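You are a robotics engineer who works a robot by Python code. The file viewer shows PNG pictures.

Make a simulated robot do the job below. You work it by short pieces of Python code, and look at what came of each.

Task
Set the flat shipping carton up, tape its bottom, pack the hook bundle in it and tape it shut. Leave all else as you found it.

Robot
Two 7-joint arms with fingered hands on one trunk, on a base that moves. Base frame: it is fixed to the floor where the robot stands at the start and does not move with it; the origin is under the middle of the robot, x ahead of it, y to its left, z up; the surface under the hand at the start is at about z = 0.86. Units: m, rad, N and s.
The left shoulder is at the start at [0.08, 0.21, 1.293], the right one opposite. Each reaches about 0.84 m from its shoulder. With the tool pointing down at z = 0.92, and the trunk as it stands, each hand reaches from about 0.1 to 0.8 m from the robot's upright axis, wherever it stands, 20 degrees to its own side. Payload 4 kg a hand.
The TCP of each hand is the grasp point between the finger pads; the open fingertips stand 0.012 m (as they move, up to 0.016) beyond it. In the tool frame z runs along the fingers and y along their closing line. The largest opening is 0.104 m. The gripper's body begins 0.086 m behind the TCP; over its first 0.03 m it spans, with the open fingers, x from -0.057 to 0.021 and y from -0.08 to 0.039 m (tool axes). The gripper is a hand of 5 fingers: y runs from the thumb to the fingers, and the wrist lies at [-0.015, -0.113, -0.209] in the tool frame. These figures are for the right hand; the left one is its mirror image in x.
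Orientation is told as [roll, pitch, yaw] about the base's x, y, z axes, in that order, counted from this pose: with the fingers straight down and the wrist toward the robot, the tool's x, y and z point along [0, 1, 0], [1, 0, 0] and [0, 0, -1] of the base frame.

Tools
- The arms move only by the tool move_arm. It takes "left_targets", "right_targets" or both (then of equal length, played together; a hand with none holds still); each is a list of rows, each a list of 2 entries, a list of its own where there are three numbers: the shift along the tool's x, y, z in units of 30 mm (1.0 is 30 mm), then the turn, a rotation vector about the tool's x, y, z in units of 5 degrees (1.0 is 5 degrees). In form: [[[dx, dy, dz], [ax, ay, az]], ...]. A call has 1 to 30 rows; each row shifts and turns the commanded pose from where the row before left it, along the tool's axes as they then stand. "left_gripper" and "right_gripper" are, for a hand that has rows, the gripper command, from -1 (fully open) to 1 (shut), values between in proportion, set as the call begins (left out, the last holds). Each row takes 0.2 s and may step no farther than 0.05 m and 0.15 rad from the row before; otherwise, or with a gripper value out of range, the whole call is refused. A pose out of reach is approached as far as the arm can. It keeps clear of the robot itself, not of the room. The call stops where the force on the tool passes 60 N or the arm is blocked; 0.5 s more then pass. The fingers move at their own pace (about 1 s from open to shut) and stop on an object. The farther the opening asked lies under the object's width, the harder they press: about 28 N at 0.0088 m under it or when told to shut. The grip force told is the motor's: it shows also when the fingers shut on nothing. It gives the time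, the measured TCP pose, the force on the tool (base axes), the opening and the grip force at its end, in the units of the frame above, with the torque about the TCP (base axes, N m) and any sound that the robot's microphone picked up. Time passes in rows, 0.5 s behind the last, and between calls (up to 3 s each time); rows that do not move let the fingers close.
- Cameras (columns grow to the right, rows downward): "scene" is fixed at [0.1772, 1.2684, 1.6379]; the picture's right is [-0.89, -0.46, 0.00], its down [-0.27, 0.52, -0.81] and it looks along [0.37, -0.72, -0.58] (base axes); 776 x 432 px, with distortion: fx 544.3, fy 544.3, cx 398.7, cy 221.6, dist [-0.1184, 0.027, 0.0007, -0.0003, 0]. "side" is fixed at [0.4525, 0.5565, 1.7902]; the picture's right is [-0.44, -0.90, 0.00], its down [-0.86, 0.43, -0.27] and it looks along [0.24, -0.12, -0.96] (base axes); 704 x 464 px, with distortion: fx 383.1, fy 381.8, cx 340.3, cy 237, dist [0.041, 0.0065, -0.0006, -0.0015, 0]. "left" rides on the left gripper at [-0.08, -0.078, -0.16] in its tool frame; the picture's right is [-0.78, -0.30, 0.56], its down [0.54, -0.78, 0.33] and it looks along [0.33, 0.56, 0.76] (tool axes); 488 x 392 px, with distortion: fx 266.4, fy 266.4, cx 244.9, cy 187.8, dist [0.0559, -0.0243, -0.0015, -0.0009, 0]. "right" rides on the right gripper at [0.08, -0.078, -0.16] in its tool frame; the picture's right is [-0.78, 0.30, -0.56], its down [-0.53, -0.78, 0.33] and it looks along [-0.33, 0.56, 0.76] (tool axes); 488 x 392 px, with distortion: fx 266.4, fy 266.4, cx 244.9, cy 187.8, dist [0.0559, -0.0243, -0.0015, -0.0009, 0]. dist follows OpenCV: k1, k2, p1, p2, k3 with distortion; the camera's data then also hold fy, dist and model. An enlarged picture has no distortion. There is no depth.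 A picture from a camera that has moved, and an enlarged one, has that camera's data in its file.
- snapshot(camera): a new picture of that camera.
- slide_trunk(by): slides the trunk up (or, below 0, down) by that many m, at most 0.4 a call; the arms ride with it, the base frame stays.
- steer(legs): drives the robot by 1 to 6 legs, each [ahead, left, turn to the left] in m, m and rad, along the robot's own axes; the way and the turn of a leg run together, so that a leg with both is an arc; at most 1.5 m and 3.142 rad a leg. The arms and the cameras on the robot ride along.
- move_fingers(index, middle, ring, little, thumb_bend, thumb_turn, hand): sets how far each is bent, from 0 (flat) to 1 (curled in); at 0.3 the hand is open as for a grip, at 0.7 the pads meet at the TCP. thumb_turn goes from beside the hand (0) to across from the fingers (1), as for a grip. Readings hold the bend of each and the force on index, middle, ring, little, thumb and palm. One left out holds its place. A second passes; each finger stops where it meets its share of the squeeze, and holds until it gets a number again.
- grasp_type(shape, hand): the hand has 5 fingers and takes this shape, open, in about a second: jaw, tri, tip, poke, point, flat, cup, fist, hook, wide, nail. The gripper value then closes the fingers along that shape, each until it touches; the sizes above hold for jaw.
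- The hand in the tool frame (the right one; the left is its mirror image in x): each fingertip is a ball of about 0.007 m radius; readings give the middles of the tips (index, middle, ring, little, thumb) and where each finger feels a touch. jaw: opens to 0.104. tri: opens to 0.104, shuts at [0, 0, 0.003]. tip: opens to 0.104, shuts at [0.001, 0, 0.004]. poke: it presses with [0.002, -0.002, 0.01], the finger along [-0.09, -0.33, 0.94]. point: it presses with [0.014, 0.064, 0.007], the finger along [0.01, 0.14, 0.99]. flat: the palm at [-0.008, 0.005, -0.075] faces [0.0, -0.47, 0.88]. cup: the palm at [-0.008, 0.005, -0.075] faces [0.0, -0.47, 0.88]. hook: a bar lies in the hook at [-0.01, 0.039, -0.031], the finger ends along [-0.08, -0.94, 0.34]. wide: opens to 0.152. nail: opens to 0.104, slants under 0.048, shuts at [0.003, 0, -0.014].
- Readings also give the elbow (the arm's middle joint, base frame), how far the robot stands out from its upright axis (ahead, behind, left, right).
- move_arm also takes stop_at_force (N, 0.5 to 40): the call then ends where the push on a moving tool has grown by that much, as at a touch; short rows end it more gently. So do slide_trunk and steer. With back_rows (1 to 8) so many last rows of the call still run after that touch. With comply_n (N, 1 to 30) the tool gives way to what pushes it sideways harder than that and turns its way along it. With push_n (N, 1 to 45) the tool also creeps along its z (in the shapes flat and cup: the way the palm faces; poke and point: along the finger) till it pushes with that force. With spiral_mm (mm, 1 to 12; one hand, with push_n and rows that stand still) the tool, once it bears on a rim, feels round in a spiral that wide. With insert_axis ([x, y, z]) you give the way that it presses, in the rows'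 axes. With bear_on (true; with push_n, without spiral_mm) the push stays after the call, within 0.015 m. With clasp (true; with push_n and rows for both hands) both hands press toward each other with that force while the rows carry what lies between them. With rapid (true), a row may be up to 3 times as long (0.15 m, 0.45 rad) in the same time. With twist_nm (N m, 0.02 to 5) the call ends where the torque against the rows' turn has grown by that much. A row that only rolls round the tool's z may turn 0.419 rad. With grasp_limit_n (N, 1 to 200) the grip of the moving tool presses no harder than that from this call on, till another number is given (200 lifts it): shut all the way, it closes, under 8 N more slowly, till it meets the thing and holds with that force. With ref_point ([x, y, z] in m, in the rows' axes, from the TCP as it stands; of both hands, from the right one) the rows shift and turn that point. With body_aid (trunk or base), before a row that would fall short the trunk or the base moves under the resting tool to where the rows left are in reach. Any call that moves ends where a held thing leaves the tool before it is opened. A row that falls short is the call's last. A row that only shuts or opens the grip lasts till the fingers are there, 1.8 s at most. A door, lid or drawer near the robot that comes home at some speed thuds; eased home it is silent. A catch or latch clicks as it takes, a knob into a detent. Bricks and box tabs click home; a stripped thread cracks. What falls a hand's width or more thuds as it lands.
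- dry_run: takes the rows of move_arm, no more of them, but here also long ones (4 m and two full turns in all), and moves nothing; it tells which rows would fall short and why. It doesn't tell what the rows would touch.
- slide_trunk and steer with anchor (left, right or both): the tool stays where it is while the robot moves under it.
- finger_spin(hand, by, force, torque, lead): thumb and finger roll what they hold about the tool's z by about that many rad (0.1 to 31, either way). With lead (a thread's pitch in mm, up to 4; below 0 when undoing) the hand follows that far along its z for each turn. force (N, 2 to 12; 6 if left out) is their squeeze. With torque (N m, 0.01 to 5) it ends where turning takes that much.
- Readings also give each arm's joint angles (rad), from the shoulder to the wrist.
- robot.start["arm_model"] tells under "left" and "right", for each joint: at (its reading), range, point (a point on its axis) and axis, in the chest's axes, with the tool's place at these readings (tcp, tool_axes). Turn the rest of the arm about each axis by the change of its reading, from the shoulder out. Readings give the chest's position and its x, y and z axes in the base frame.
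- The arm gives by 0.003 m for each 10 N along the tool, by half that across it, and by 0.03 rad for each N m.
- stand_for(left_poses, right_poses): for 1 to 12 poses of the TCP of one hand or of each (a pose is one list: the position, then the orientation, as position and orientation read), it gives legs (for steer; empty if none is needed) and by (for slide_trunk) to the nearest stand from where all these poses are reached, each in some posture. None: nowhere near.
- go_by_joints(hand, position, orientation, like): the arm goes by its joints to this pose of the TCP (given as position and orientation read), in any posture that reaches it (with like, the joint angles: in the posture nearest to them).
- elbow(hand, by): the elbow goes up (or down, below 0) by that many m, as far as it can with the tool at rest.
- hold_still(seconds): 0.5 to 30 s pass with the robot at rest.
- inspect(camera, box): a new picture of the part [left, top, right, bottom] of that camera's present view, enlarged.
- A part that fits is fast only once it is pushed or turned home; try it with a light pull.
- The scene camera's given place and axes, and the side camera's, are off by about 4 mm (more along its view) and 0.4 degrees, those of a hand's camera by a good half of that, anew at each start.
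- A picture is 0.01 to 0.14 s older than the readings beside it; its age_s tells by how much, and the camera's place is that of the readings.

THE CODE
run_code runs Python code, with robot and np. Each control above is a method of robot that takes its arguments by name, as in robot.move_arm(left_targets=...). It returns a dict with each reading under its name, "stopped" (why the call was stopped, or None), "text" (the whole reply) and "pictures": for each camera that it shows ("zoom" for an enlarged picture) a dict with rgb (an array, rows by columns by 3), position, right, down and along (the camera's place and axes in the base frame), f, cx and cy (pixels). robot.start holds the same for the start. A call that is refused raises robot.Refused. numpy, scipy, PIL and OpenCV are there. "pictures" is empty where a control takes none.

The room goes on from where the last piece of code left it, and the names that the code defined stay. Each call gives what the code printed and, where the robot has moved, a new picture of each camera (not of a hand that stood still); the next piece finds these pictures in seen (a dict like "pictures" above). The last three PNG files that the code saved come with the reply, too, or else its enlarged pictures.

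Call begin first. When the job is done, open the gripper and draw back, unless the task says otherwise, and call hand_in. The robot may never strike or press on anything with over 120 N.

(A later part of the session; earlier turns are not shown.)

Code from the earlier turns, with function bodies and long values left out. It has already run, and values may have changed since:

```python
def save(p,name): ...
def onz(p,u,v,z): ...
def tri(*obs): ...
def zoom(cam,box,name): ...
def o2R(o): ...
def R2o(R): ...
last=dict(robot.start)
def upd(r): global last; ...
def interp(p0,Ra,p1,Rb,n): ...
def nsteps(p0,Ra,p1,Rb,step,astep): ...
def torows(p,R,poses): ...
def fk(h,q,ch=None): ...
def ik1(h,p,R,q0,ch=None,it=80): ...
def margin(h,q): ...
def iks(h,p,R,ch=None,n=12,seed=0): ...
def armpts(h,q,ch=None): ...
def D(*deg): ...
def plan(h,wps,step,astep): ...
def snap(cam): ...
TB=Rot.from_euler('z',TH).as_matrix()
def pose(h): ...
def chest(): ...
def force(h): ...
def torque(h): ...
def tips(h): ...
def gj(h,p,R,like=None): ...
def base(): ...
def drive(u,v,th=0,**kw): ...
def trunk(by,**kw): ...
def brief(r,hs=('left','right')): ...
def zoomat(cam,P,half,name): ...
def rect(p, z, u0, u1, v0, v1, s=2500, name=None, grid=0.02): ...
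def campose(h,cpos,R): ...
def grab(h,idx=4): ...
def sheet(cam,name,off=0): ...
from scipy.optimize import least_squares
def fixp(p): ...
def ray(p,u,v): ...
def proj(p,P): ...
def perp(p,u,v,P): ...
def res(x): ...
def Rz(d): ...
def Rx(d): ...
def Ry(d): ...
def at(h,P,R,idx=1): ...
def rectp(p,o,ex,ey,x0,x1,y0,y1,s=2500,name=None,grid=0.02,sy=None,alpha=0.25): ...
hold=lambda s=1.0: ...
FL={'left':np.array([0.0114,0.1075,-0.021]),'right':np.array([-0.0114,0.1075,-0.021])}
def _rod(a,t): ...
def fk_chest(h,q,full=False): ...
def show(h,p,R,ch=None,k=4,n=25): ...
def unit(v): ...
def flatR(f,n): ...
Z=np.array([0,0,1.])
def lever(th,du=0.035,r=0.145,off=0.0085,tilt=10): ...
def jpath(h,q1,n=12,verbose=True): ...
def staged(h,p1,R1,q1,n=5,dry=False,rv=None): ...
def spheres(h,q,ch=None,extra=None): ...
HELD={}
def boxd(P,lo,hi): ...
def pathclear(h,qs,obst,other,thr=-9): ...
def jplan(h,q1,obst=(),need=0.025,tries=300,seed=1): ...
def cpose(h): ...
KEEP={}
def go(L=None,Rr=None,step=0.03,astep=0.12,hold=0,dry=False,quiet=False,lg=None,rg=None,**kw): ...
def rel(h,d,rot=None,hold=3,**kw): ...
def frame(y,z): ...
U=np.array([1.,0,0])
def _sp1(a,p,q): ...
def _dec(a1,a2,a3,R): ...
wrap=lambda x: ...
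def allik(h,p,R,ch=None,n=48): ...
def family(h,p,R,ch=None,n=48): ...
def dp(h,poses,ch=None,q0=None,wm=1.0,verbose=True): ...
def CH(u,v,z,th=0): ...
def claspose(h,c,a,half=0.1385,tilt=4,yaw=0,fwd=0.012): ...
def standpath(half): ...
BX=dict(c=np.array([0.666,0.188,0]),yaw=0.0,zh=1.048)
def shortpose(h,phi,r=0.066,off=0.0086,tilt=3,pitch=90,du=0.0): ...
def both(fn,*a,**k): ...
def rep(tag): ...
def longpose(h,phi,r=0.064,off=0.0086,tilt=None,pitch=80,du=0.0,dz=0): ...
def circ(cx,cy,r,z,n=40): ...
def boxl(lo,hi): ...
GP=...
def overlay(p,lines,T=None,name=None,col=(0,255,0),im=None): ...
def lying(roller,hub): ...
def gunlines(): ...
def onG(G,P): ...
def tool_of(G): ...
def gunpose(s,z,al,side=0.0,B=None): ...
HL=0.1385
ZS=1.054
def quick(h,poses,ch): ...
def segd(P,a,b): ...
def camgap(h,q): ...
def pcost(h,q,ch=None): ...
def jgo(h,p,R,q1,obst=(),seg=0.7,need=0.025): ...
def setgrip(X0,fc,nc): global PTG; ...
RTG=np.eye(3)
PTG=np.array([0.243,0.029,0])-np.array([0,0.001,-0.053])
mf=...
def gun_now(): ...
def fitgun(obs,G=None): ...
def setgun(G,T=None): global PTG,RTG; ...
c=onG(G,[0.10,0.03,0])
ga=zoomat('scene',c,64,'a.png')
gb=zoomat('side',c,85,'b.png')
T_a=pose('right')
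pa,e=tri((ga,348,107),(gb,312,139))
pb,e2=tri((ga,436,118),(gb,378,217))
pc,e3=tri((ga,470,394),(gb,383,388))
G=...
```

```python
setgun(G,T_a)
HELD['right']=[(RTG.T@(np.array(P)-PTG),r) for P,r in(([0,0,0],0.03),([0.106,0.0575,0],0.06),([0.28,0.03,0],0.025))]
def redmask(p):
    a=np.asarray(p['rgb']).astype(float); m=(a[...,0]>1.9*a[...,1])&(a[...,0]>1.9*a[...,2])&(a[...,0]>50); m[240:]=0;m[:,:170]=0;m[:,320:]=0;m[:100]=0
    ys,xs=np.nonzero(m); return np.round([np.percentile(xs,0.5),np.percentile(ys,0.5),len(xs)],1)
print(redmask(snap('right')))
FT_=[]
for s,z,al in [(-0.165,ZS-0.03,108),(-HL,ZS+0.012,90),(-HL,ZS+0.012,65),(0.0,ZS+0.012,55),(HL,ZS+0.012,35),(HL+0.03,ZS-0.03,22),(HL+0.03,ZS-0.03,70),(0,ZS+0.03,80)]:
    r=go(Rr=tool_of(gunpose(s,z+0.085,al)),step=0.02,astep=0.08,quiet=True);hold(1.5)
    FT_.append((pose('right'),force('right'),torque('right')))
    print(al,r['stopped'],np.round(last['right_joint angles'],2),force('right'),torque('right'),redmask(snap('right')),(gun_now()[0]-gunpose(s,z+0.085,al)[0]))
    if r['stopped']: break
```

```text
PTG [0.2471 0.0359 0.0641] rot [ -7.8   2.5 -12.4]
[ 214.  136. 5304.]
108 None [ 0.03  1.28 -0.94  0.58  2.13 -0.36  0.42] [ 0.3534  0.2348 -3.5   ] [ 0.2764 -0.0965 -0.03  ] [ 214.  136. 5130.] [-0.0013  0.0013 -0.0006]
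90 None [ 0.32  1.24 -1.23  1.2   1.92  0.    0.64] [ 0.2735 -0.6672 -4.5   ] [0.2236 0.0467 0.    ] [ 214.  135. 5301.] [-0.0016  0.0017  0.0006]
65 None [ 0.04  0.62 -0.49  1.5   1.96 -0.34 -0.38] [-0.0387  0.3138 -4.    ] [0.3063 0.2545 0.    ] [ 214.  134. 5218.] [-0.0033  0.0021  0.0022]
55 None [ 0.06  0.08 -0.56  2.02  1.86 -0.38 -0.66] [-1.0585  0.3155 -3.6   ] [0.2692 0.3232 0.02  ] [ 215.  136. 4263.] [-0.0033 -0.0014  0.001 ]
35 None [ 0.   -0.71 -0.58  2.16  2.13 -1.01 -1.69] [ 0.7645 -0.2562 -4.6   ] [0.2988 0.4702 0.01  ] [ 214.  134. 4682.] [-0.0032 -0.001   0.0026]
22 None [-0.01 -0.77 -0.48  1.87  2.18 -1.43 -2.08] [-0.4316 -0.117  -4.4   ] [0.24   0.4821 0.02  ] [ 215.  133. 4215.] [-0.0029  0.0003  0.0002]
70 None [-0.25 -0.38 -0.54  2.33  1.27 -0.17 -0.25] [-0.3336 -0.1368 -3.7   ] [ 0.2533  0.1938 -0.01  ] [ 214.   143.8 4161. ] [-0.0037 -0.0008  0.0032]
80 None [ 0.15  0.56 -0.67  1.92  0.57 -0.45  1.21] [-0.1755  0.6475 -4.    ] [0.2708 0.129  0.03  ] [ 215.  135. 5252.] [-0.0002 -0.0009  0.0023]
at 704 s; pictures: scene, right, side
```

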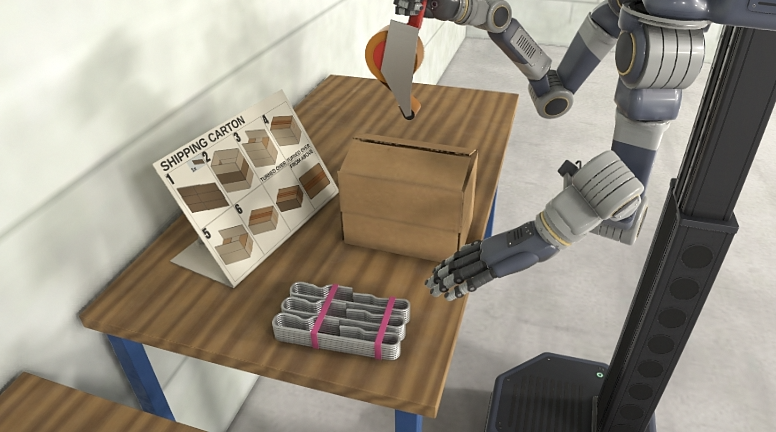

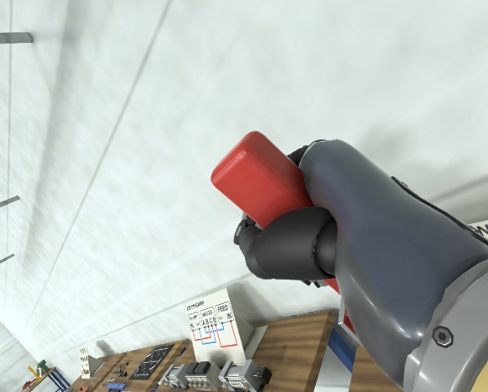

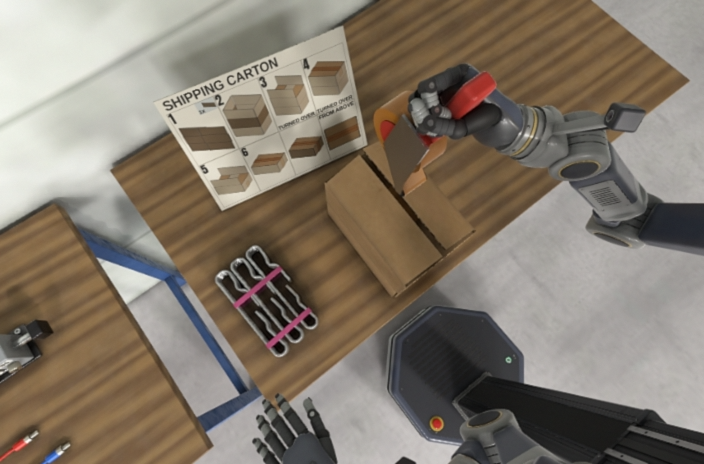

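```python
WG=4.05
A_=np.vstack([-np.cross(np.eye(3),[0,0,-WG]).T@(-R) for (p,R),F,T in FT_]);b_=np.concatenate([T for _,F,T in FT_])
def _tq(c,R): return np.cross(R@c,[0,0,-WG])
COM=least_squares(lambda c:np.concatenate([_tq(c,R)-T for (p,R),F,T in FT_]),np.zeros(3));print(COM.x,np.abs(COM.fun).max(),RTG@COM.x+PTG);COMG=RTG@COM.x+PTG
def gunload():
    p,R=pose('right');G=gun_now();F=force('right')+[0,0,WG];T=torque('right')-np.cross(onG(G,COMG)-p,[0,0,-WG]);r=G[0]-p
    K_=np.array([[0,-r[2],r[1]],[r[2],0,-r[0]],[-r[1],r[0],0]]);Zg=G[1][:,2]
    A=np.vstack([np.eye(3)/0.5,(Zg@K_)[None]/0.02]);b=np.r_[F/0.5,Zg@T/0.02];f=np.linalg.lstsq(A,b,rcond=None)[0]
    d=Rz(BX['yaw'])@(-U); return np.array([f@d,f@Z,f@np.cross(d,Z)]),float(G[1][:,0]@(T-np.cross(r,f)))
def gunstate():
    G=gun_now();d=Rz(BX['yaw'])@(-U);e=G[0]-BX['c'];return np.array([e@d,e[2],e@np.cross(d,Z)]),np.degrees(np.arctan2(G[1][2,0],G[1][:,0]@d))
go(Rr=tool_of(gunpose(-0.17,1.14,100)),step=0.02,astep=0.08,quiet=True)
def lpress(s,side,z,yaw=-70,slope=4):
    d=Rz(BX['yaw'])@(-U); return at('left',BX['c']+d*s+np.cross(d,Z)*side+Z*z,D(0,-28+slope,yaw+BX['yaw']),FL['left'])
print(last['left_joint angles']);show('left',*lpress(0.06,-0.033,1.0615))
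r=go(L=[lpress(0.12,0.2,1.16,yaw=-45),lpress(0.06,-0.033,1.12),lpress(0.06,-0.033,1.06)],dry=True)
if 'every row' in r['text']:
    go(L=[lpress(0.12,0.2,1.16,yaw=-45),lpress(0.06,-0.033,1.12)],quiet=True);KEEP['left']=True
    for z in(1.09,1.075,1.065,1.06,1.055,1.05,1.045):
        go(L=lpress(0.06,-0.033,z),step=0.004,hold=2,quiet=True);print(z,force('left').round(1),last['left_finger forces'],tips('left')[1])
        if force('left')[2]>11: break
    print(last['left_joint angles'],TB.T@last['left_elbow'])
    z2=zoomat('side',[0.695,0.19,1.054],85,'c.png');rect(z2,1.054,0.52,0.88,0.02,0.36,s=2000,name='a.png',grid=0.02)
```

```text
[-0.1239 -0.0058 -0.0698] 0.040868051472495115 [ 0.1209  0.0481 -0.0006]
[1.885, -0.014, -0.581, 2.183, 0.59, -1.812, -0.874]
[ 1.44  0.64 -1.85  1.65  1.6  -0.88 -1.26] cost 0.41 elbow [0.28 0.56 1.16] wrist [0.55 0.42 1.14]
[ 1.39  0.73 -1.91  1.65  1.7  -0.79 -1.27] cost 0.41 elbow [0.29 0.58 1.18] wrist [0.55 0.42 1.14]
[ 1.24  0.99 -2.07  1.65 -1.05  0.51  1.72] cost 0.42 elbow [0.34 0.62 1.24] wrist [0.55 0.42 1.14]
[ 1.18  1.08 -2.13  1.65 -0.85  0.43  1.6 ] cost 0.42 elbow [0.36 0.63 1.26] wrist [0.55 0.42 1.14]
['every row is in reach']
1.09 [0.5 0.1 0.5] [0.0, 0.1, 0.5, 0.1, 0.2, 0.0] [0.6344 0.1618 1.0879]
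1.075 [-0.9 -0.3  2.8] [0.1, 0.1, 1.4, 0.1, 1.5, 0.0] [0.6336 0.1634 1.0732]
1.065 [1.5 0.1 4.7] [0.1, 0.3, 1.9, 0.0, 1.8, 0.1] [0.6344 0.1625 1.0647]
1.06 [ 0.8 -0.2  3.8] [0.1, 0.9, 1.3, 0.0, 2.3, 0.0] [0.6346 0.1614 1.0586]
1.055 [0.  0.5 8.7] [1.2, 2.4, 2.8, 0.0, 2.1, 0.0] [0.6338 0.1612 1.0594]
  !! off left 0.0064 0.03
1.05 [ 0.8 -0.7 15.5] [3.3, 4.0, 3.5, 0.1, 3.8, 0.0] [0.6346 0.1642 1.0578]
[1.19, 0.012, -0.988, 1.628, 1.096, -1.485, -1.454] [0.2522 0.3673 1.0966]
at 722 s; pictures: scene, right, left, side, c.png, a.png
```

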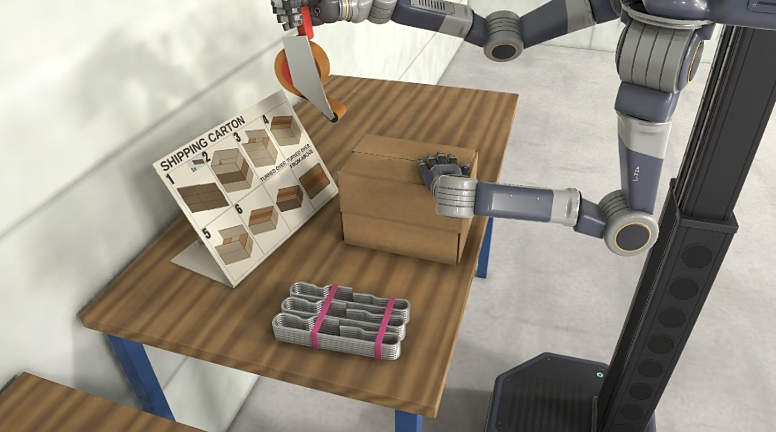

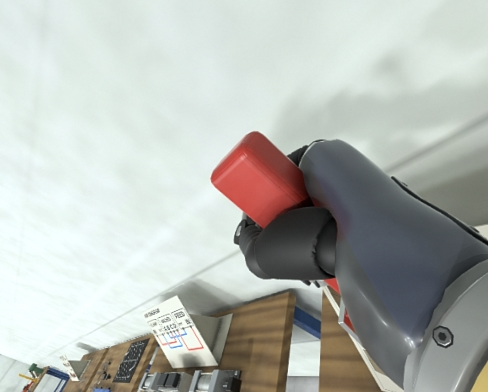

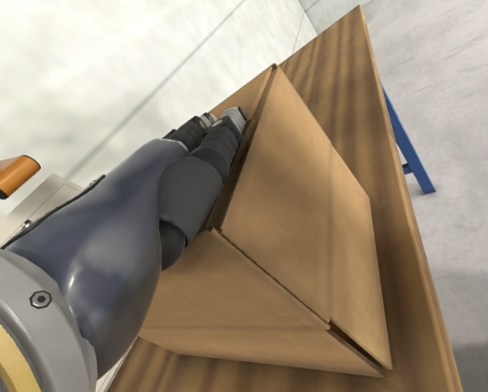

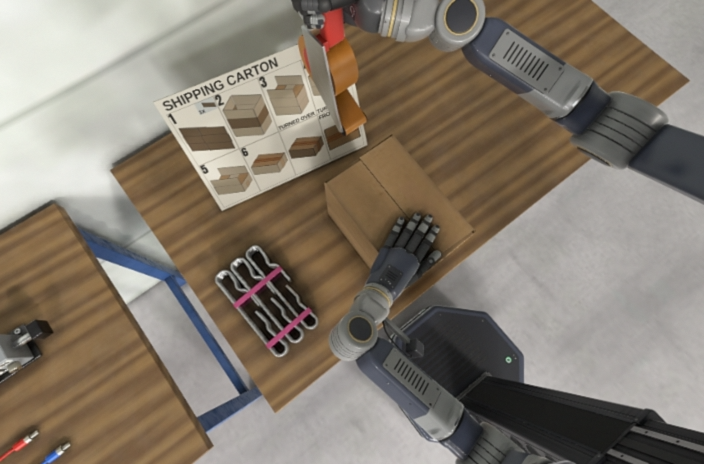

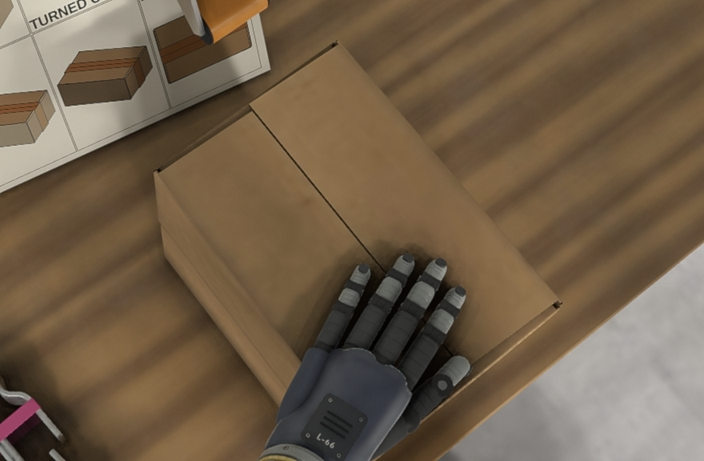

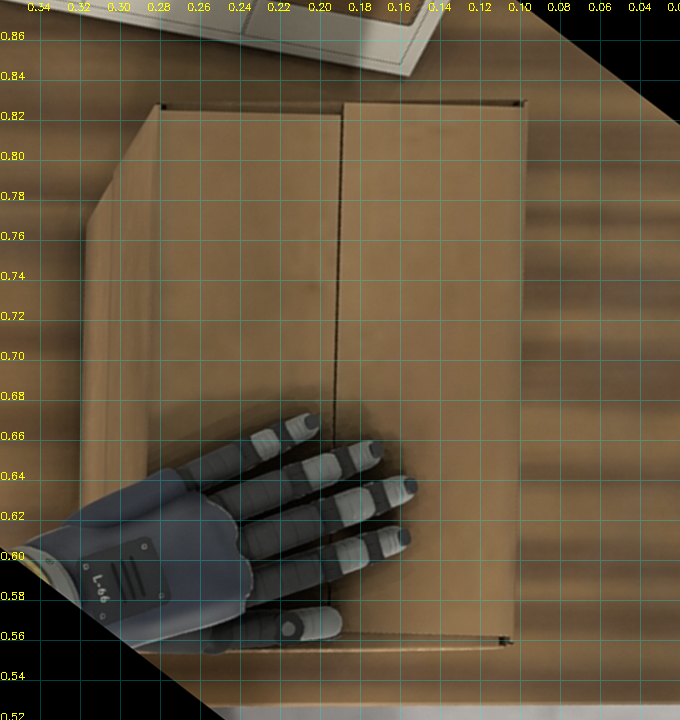

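```python
BX.update(c=np.array([0.694,0.1925,0]),yaw=-1.5);ZS=1.052;HL=0.138
go(L=lpress(0.06,-0.033,1.052),hold=0,quiet=True)
def gmove(s,z,al,side=0.0,step=0.004,astep=0.03,hold=2,pr=True,**kw):
    global GC
    r=go(Rr=tool_of(gunpose(s,z,al,side)),step=step,astep=astep,hold=hold,quiet=True,**kw);GC=[s,z,al,side]
    st,a=gunstate();f,tx=gunload()
    if pr: print('cmd %.4f %.4f %.0f'%(s,z,al),'| at',st,'%.1f'%a,'| F(s,z,side)',f.round(1),'tx %.2f'%tx,'| L',force('left').round(1),r['stopped'] or '',r.get('sound',''))
    return f
gmove(-0.175,1.10,105,step=0.02,astep=0.08)
gmove(-0.172,1.002,105,step=0.01)
s=-0.158
for i in range(9):
    f=gmove(s,1.002,105)
    if f[0]<-4: break
    s+=0.003
print(last['text'][-300:]);print(redmask(snap('right')))
z1=zoomat('scene',[0.84,0.19,1.02],40,'a.png')
```

```text
cmd -0.1750 1.1000 105 | at [-0.1742  1.1024 -0.0011] 104.8 | F(s,z,side) [ 0.3 -0.1  0. ] tx -0.00 | L [ 2.2 -1.2 16.3]  
cmd -0.1720 1.0020 105 | at [-0.1721  1.0049 -0.0012] 104.8 | F(s,z,side) [0.2 0.1 0.8] tx 0.05 | L [ 1.8 -0.9 13.9]  
cmd -0.1580 1.0020 105 | at [-0.1571  1.0052 -0.0007] 104.8 | F(s,z,side) [ 0.3 -0.6  1. ] tx 0.06 | L [ 0.7 -1.2 14.7]  
cmd -0.1550 1.0020 105 | at [-0.1535  1.0044 -0.0017] 104.8 | F(s,z,side) [ 0.1 -0.5  0. ] tx -0.02 | L [ 0.7  0.9 14.8]  
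cmd -0.1520 1.0020 105 | at [-0.1516  1.0034 -0.0027] 104.6 | F(s,z,side) [-0.3 -0.1  0.5] tx 0.02 | L [ 0.6  0.1 13.9]  
cmd -0.1490 1.0020 105 | at [-0.1511  1.0042 -0.0014] 104.3 | F(s,z,side) [-1.4  0.4  0.2] tx 0.03 | L [ 0.4 -0.6 14.8]  
cmd -0.1460 1.0020 105 | at [-0.1477  1.0034 -0.0023] 104.1 | F(s,z,side) [-2.3 -0.5  0.8] tx 0.09 | L [ 1.7  0.4 14. ]  
cmd -0.1430 1.0020 105 | at [-0.1473  1.0036 -0.0004] 103.8 | F(s,z,side) [-2.8 -0.6 -0.1] tx 0.09 | L [ 0.  -0.4 16.5]  
cmd -0.1400 1.0020 105 | at [-0.1447  1.0035 -0.0004] 103.4 | F(s,z,side) [-3.5 -0.1  0.7] tx 0.07 | L [-0.4  0.7 11.7]  
cmd -0.1370 1.0020 105 | at [-0.1421  1.0022 -0.0009] 103.3 | F(s,z,side) [-4.2  0.8  0.1] tx 0.07 | L [ 0.5 -0.3 14. ]  
ol's z of: [0.0, 0.0]
trunk travel left (down, up): [-0.768, 0.072]
robot x, y, heading: [0.1571, 0.1931, 0.199]
stands out: [0.774, 0.27, 0.327, 0.278]
chest position: [0.1577, 0.1949, 1.3941]
chest axes: [[0.9805, 0.1964, -0.0028], [-0.1964, 0.9805, -0.0003], [0.0027, 0.0009, 1.0]]
stops so far: 1
[ 213.  137. 4978.]
at 738 s; pictures: scene, right, left, side, a.png
```

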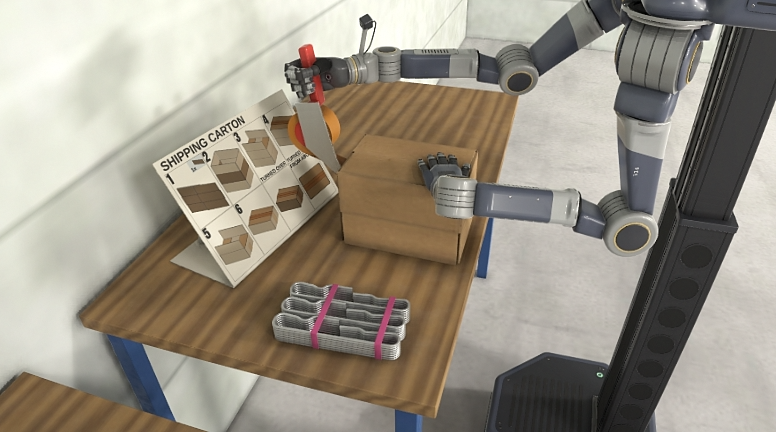

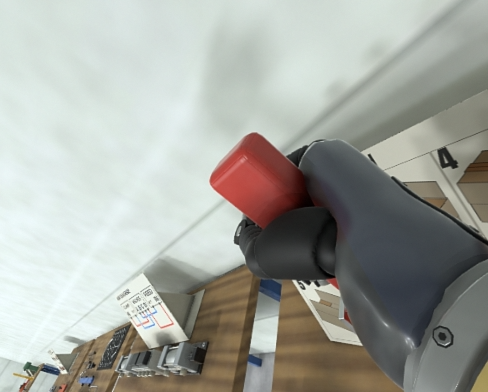

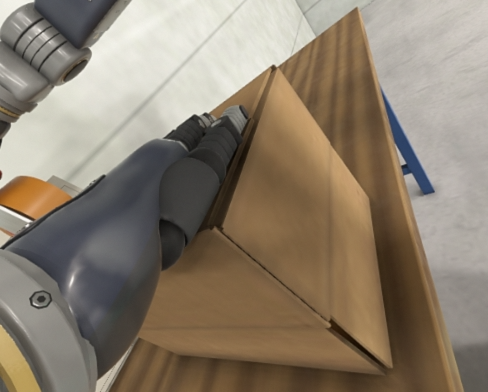

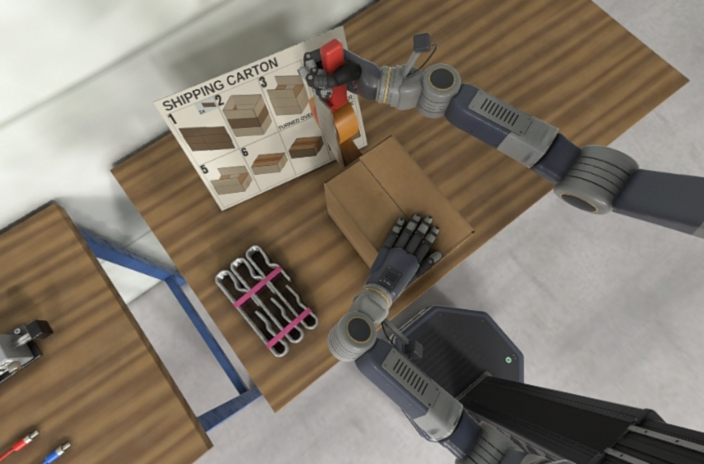

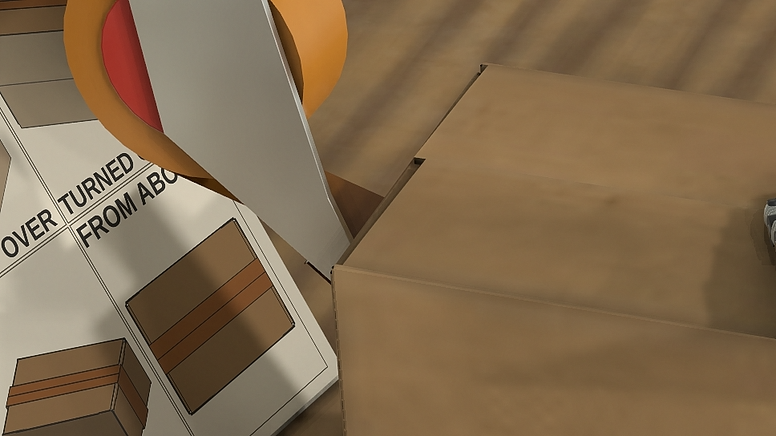

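```python
for z in(1.010,1.020,1.030,1.040):
    f=gmove(-0.137,z,105)
print([k for k in last if 'sound' in k.lower()]);
z1=zoomat('scene',[0.84,0.19,1.04],36,'a.png');z2=zoomat('side',[0.84,0.19,1.05],45,'b.png')
```

```text
cmd -0.1370 1.0100 105 | at [-0.1412  1.0103 -0.0019] 103.4 | F(s,z,side) [-3.7 -0.2 -0.7] tx 0.01 | L [ 0.5 -0.1 13.8]  
cmd -0.1370 1.0200 105 | at [-0.1412  1.02   -0.    ] 103.4 | F(s,z,side) [-3.6 -0.6 -0.1] tx 0.05 | L [ 0.6 -0.7 14.8]  
cmd -0.1370 1.0300 105 | at [-0.1414  1.0306 -0.0002] 103.4 | F(s,z,side) [-3.7 -0.3 -0.1] tx 0.02 | L [-0.8 -0.1 13.2]  
cmd -0.1370 1.0400 105 | at [-0.1402  1.0407 -0.0004] 103.4 | F(s,z,side) [-4.   0.6  0.1] tx 0.06 | L [-0.2 -0.4 14.3]  
[]
at 743 s; pictures: scene, right, left, side, a.png, b.png
```

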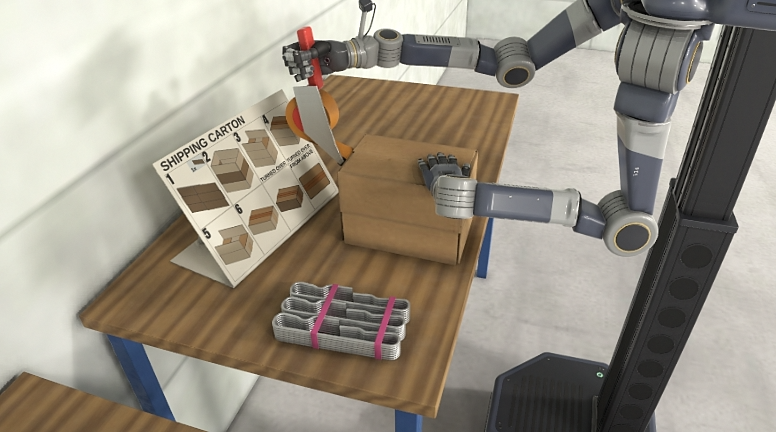

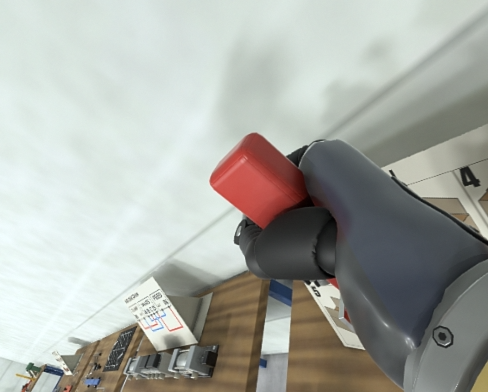

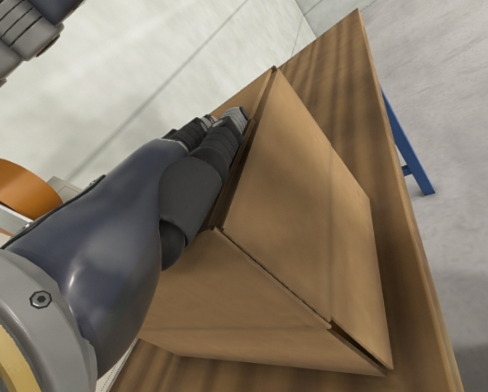

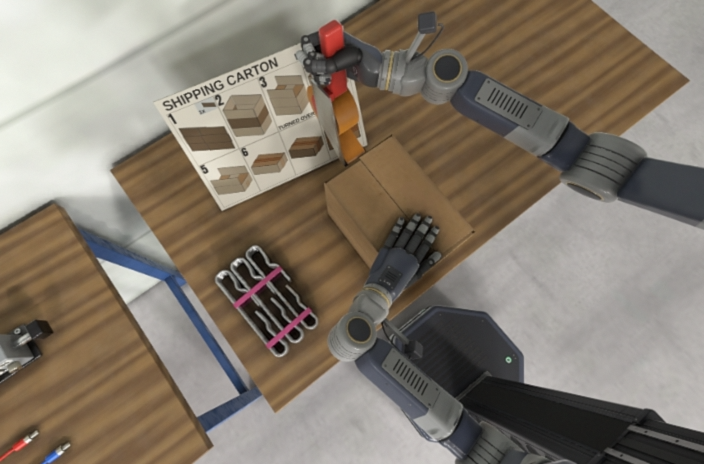

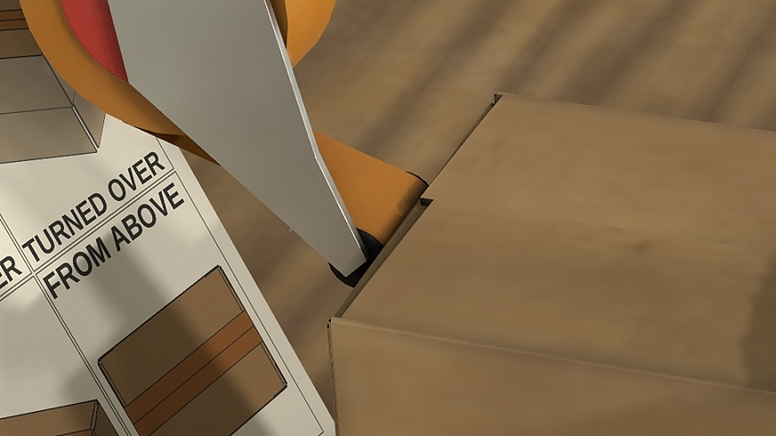

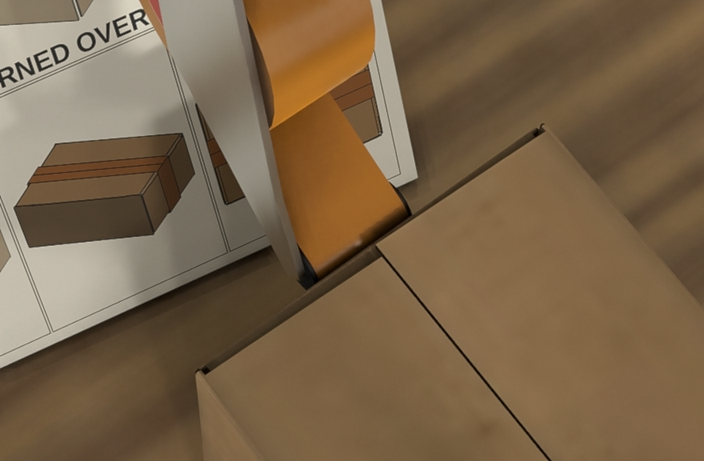

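```python
for s,z,al in((-0.137,1.048,105),(-0.135,1.055,102),(-0.132,1.059,98),(-0.127,1.061,92),(-0.120,1.062,85)):
    f=gmove(s,z,al,step=0.003)
z1=zoomat('scene',[0.82,0.19,1.06],36,'a.png');z2=zoomat('side',[0.82,0.19,1.06],45,'b.png')
```

```text
cmd -0.1370 1.0480 105 | at [-0.1399  1.0478 -0.0002] 103.4 | F(s,z,side) [-4.   0.6 -1.2] tx 0.01 | L [-0.2 -0.3 13.4]  
cmd -0.1350 1.0550 102 | at [-0.136   1.0572 -0.0025] 101.0 | F(s,z,side) [-4.3  2.9  1.2] tx 0.07 | L [ 1.9 -0.8 15.5]  
cmd -0.1320 1.0590 98 | at [-0.1333  1.0629 -0.0006] 97.2 | F(s,z,side) [-3.5  3.1  0.4] tx 0.02 | L [ 0.9 -1.5 14.7]  
cmd -0.1270 1.0610 92 | at [-0.1256  1.0662 -0.0031] 91.8 | F(s,z,side) [-2.1  7.2 -0.4] tx -0.04 | L [ 0.3  0.1 12.8]  
cmd -0.1200 1.0620 85 | at [-0.1169  1.065   0.0004] 85.4 | F(s,z,side) [-0.3  4.4 -0.7] tx -0.01 | L [-0.8 -0.  12.5]
at 756 s; pictures: scene, right, side, a.png, b.png
```

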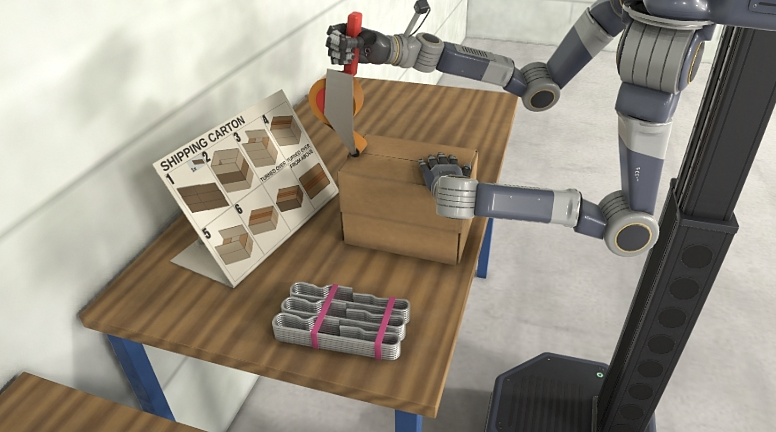

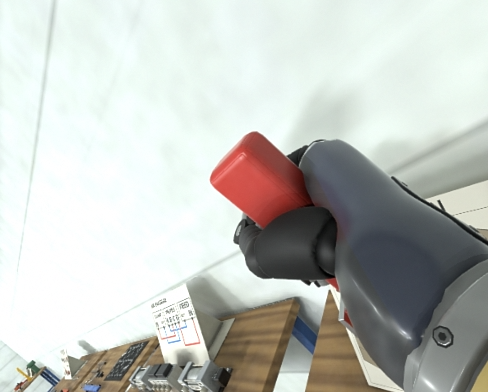

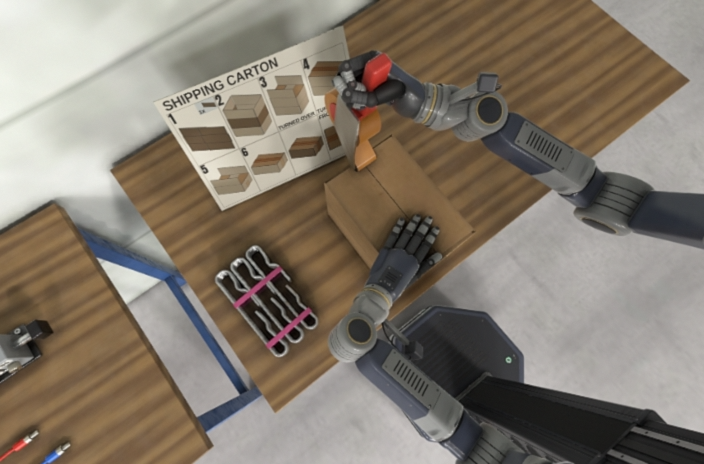

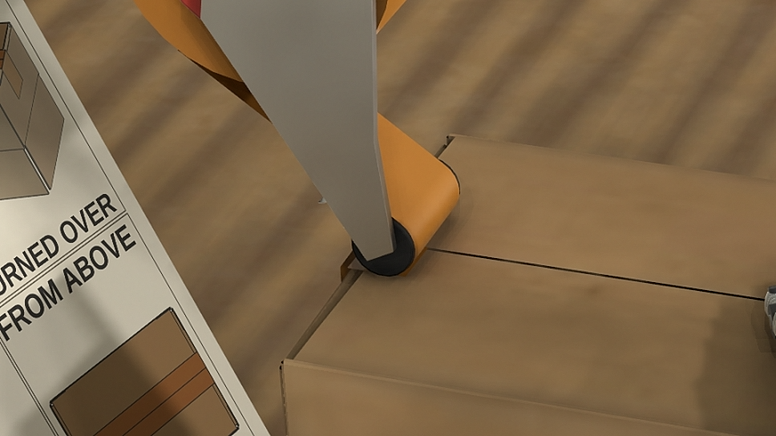

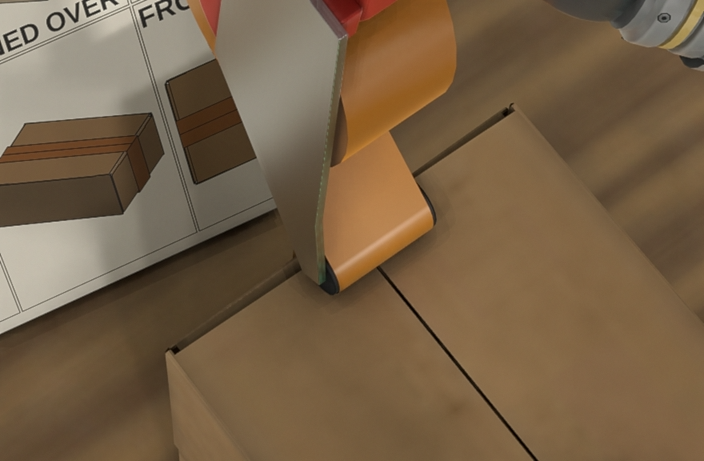

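```python
def trace(pts,N=5.5,z=None):
    z=GC[1] if z is None else z
    for s,al in pts:
        f=gmove(s,z,al,step=0.004)
        c=0.00045+0.003*np.cos(np.radians(al))**2
        z+=float(np.clip(0.6*c*(f[1]-N),-0.003,0.003))
        if f[1]>16 or abs(f[0])>8: print('HALT');break
    return z
trace([(-0.105,78),(-0.088,72),(-0.07,68),(-0.05,66),(-0.03,65),(-0.012,65)])
z1=zoomat('scene',[0.77,0.19,1.06],45,'a.png');z2=zoomat('side',[0.77,0.19,1.06],55,'b.png')
```

```text
cmd -0.1050 1.0620 78 | at [-0.1012  1.0644 -0.0004] 78.1 | F(s,z,side) [-0.2  5.8 -0.4] tx -0.04 | L [-0.3 -0.4 12.9]  
cmd -0.0880 1.0621 72 | at [-0.0843  1.0635 -0.0024] 72.3 | F(s,z,side) [-0.1  3.8 -0.9] tx -0.04 | L [-0.2  1.1 12. ]  
cmd -0.0700 1.0613 68 | at [-0.0692  1.0632  0.0002] 67.7 | F(s,z,side) [-0.6  5.  -0.7] tx -0.07 | L [-0.  -0.7 12.7]  
cmd -0.0500 1.0611 66 | at [-0.0496  1.0631 -0.0005] 65.6 | F(s,z,side) [-0.3  5.6  0.5] tx 0.03 | L [ 0.9 -0.1 13.1]  
cmd -0.0300 1.0612 65 | at [-0.0278  1.0631  0.0004] 65.1 | F(s,z,side) [-0.5  5.5  0.1] tx 0.00 | L [-0.6  0.5 12.2]  
cmd -0.0120 1.0611 65 | at [-0.0131  1.0642  0.0005] 64.4 | F(s,z,side) [-0.3  3.8  0.8] tx 0.06 | L [ 0.5  0.2 13.9]
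at 771 s; pictures: scene, right, side, a.png, b.png
```

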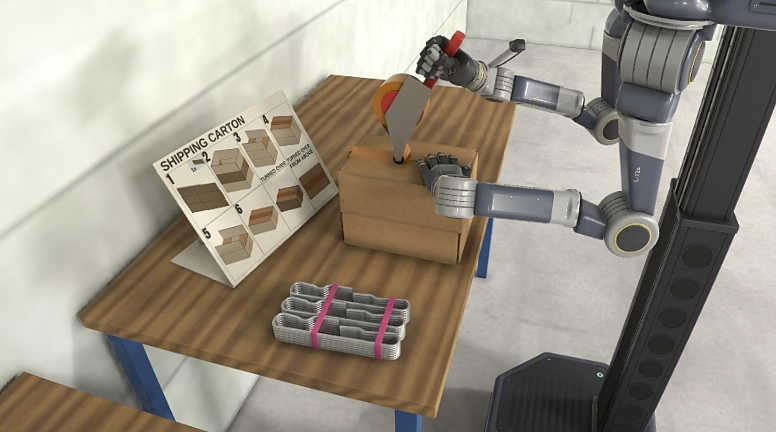

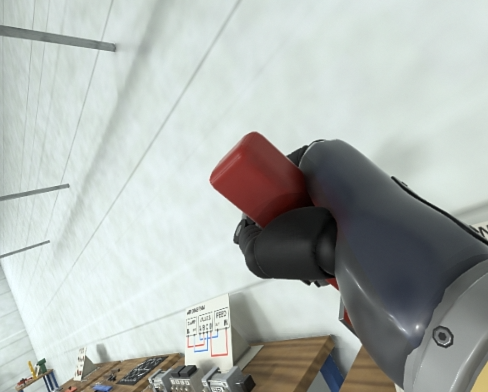

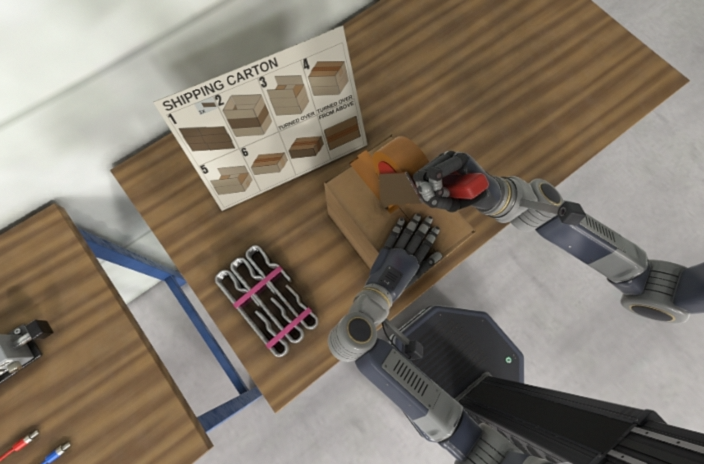

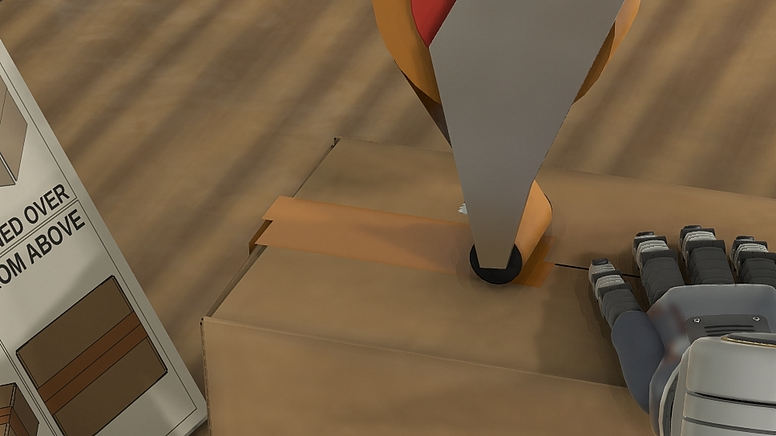

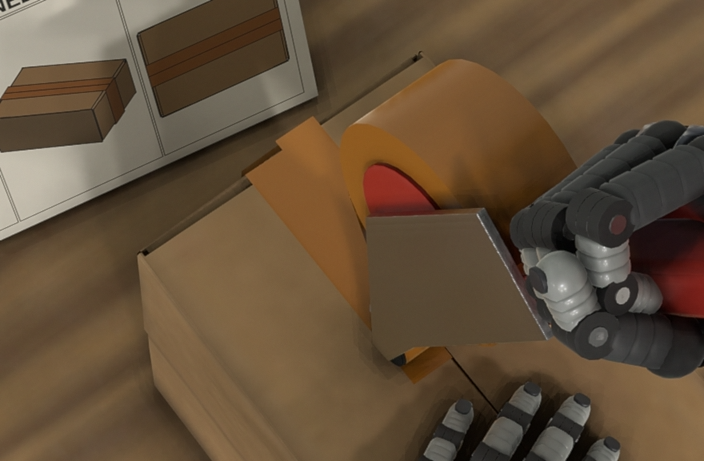

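```python
go(L=lpress(0.06,-0.033,1.072),step=0.004,hold=2);print(gunload()[0].round(1))
save(zoomat('scene',[0.68,0.19,1.06],60,'a.png'),'a.png')
go(L=lpress(0.03,0.054,1.075,yaw=-80,slope=12),step=0.015,quiet=True)
upd(robot.elbow(hand='left',by=0.08));print(TB.T@last['left_elbow'])
for z in(1.06,1.054,1.05,1.046,1.042):
    go(L=lpress(0.03,0.054,z,yaw=-80,slope=12),step=0.004,hold=2,quiet=True);print(z,force('left').round(1),last['left_finger forces'],tips('left')[1])
    if force('left')[2]>9: break
trace([(0.008,63),(0.03,60),(0.052,56),(0.074,52),(0.095,48),(0.115,44),(0.13,40)])
z1=zoomat('scene',[0.60,0.19,1.06],50,'b.png');z2=zoomat('side',[0.62,0.19,1.06],70,'c.png')
```

```text
L p [0.5929 0.2458 1.0074] o [  0.1 -23.8 -71.6] F [0.5 0.7 0.4] T [ 0.    0.02 -0.01] w 0.0 g 0.0 ff [0.0, 0.0, 0.0, 0.0, 0.1, 0.0]
stops so far 1
[0.3 5.6 0.7]
[0.3431 0.606  1.2157]
1.06 [ 0.2 -1.2  1.7] [0.1, 0.9, 1.0, 0.1, 0.0, 0.0] [0.6644 0.2503 1.0601]
1.054 [-0.3  1.8  6.6] [2.0, 3.9, 1.3, 0.0, 0.0, 0.0] [0.6658 0.2481 1.0593]
1.05 [-0.8 -1.1 11.3] [3.1, 6.7, 1.5, 0.0, 0.0, 0.1] [0.6654 0.2483 1.0584]
cmd 0.0080 1.0611 63 | at [ 0.0085  1.0624 -0.0003] 62.6 | F(s,z,side) [ 0.4  4.9 -0.6] tx -0.01 | L [ 0.4 -0.6 12.8]  
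cmd 0.0300 1.0607 60 | at [ 0.0303  1.0616 -0.0011] 59.8 | F(s,z,side) [-0.4  3.8 -0.5] tx -0.03 | L [-0.2 -0.8 12.6]  
cmd 0.0520 1.0595 56 | at [ 0.0498  1.0611 -0.001 ] 55.2 | F(s,z,side) [-0.3  5.1 -0.3] tx -0.01 | L [ 1.   0.7 13.2]  
cmd 0.0740 1.0591 52 | at [ 0.0732  1.0615 -0.0015] 51.3 | F(s,z,side) [-1.   3.2  0.6] tx 0.06 | L [-0.4 -0.8 10.7]  
cmd 0.0950 1.0569 48 | at [ 0.0936  1.0617 -0.0017] 46.7 | F(s,z,side) [0.6 6.4 0.4] tx -0.02 | L [ 0.3  0.3 11.9]  
cmd 0.1150 1.0579 44 | at [ 0.1146  1.0598 -0.0015] 43.2 | F(s,z,side) [-0.2  4.5 -0.8] tx -0.01 | L [-0.1  0.6 11.1]  
cmd 0.1300 1.0566 40 | at [ 0.1304  1.0599 -0.0018] 39.1 | F(s,z,side) [-0.3  4.5 -0.3] tx -0.01 | L [-0.1 -0.9 11.4]
at 801 s; pictures: scene, right, left, side, a.png, b.png, c.png
```

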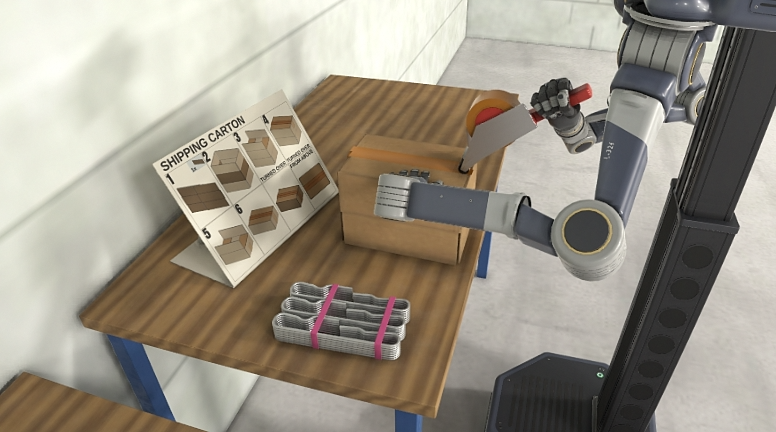

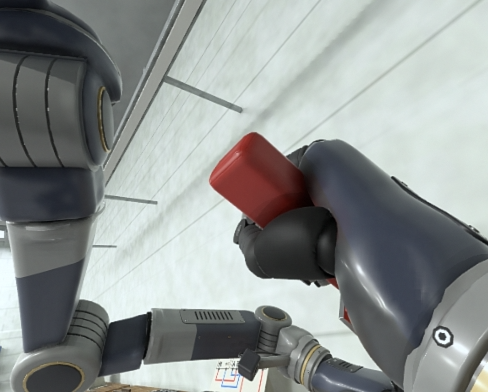

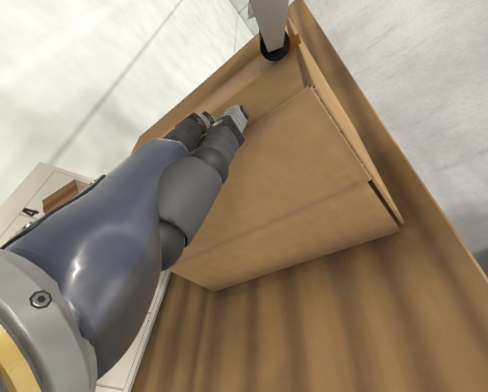

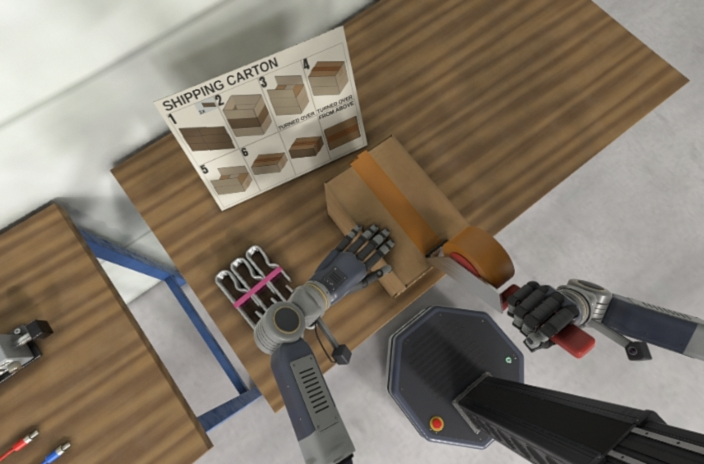

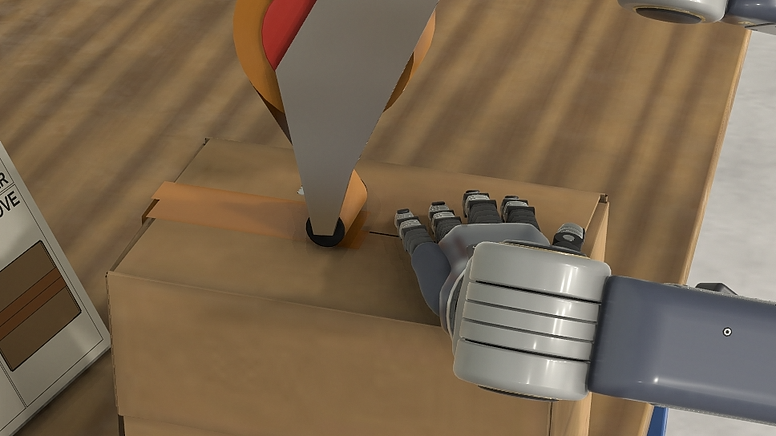

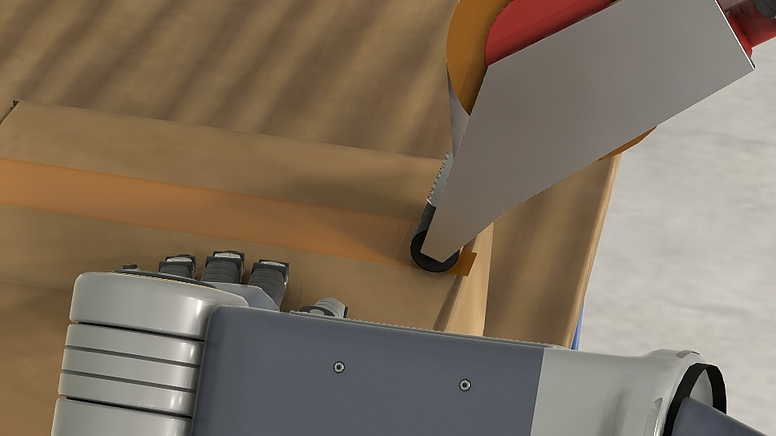

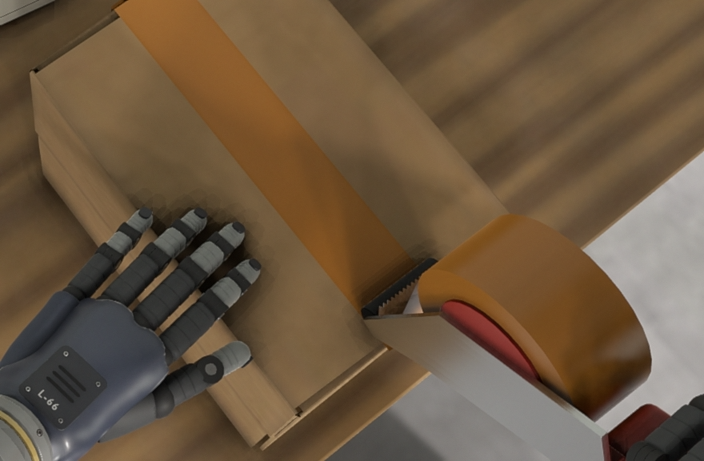

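```python
import inspect as _i
print(GC)
print(gunstate())
ps=snap('scene'); pd=snap('side'); pr=snap('right')
save(ps,'a.png'); save(pd,'b.png'); save(pr,'c.png')
```

```text
[0.13, 1.0566057568654632, 40, 0.0]
(array([ 0.1304,  1.0599, -0.0018]), np.float64(39.11546767917624))
at 801 s; pictures: a.png, b.png, c.png
```

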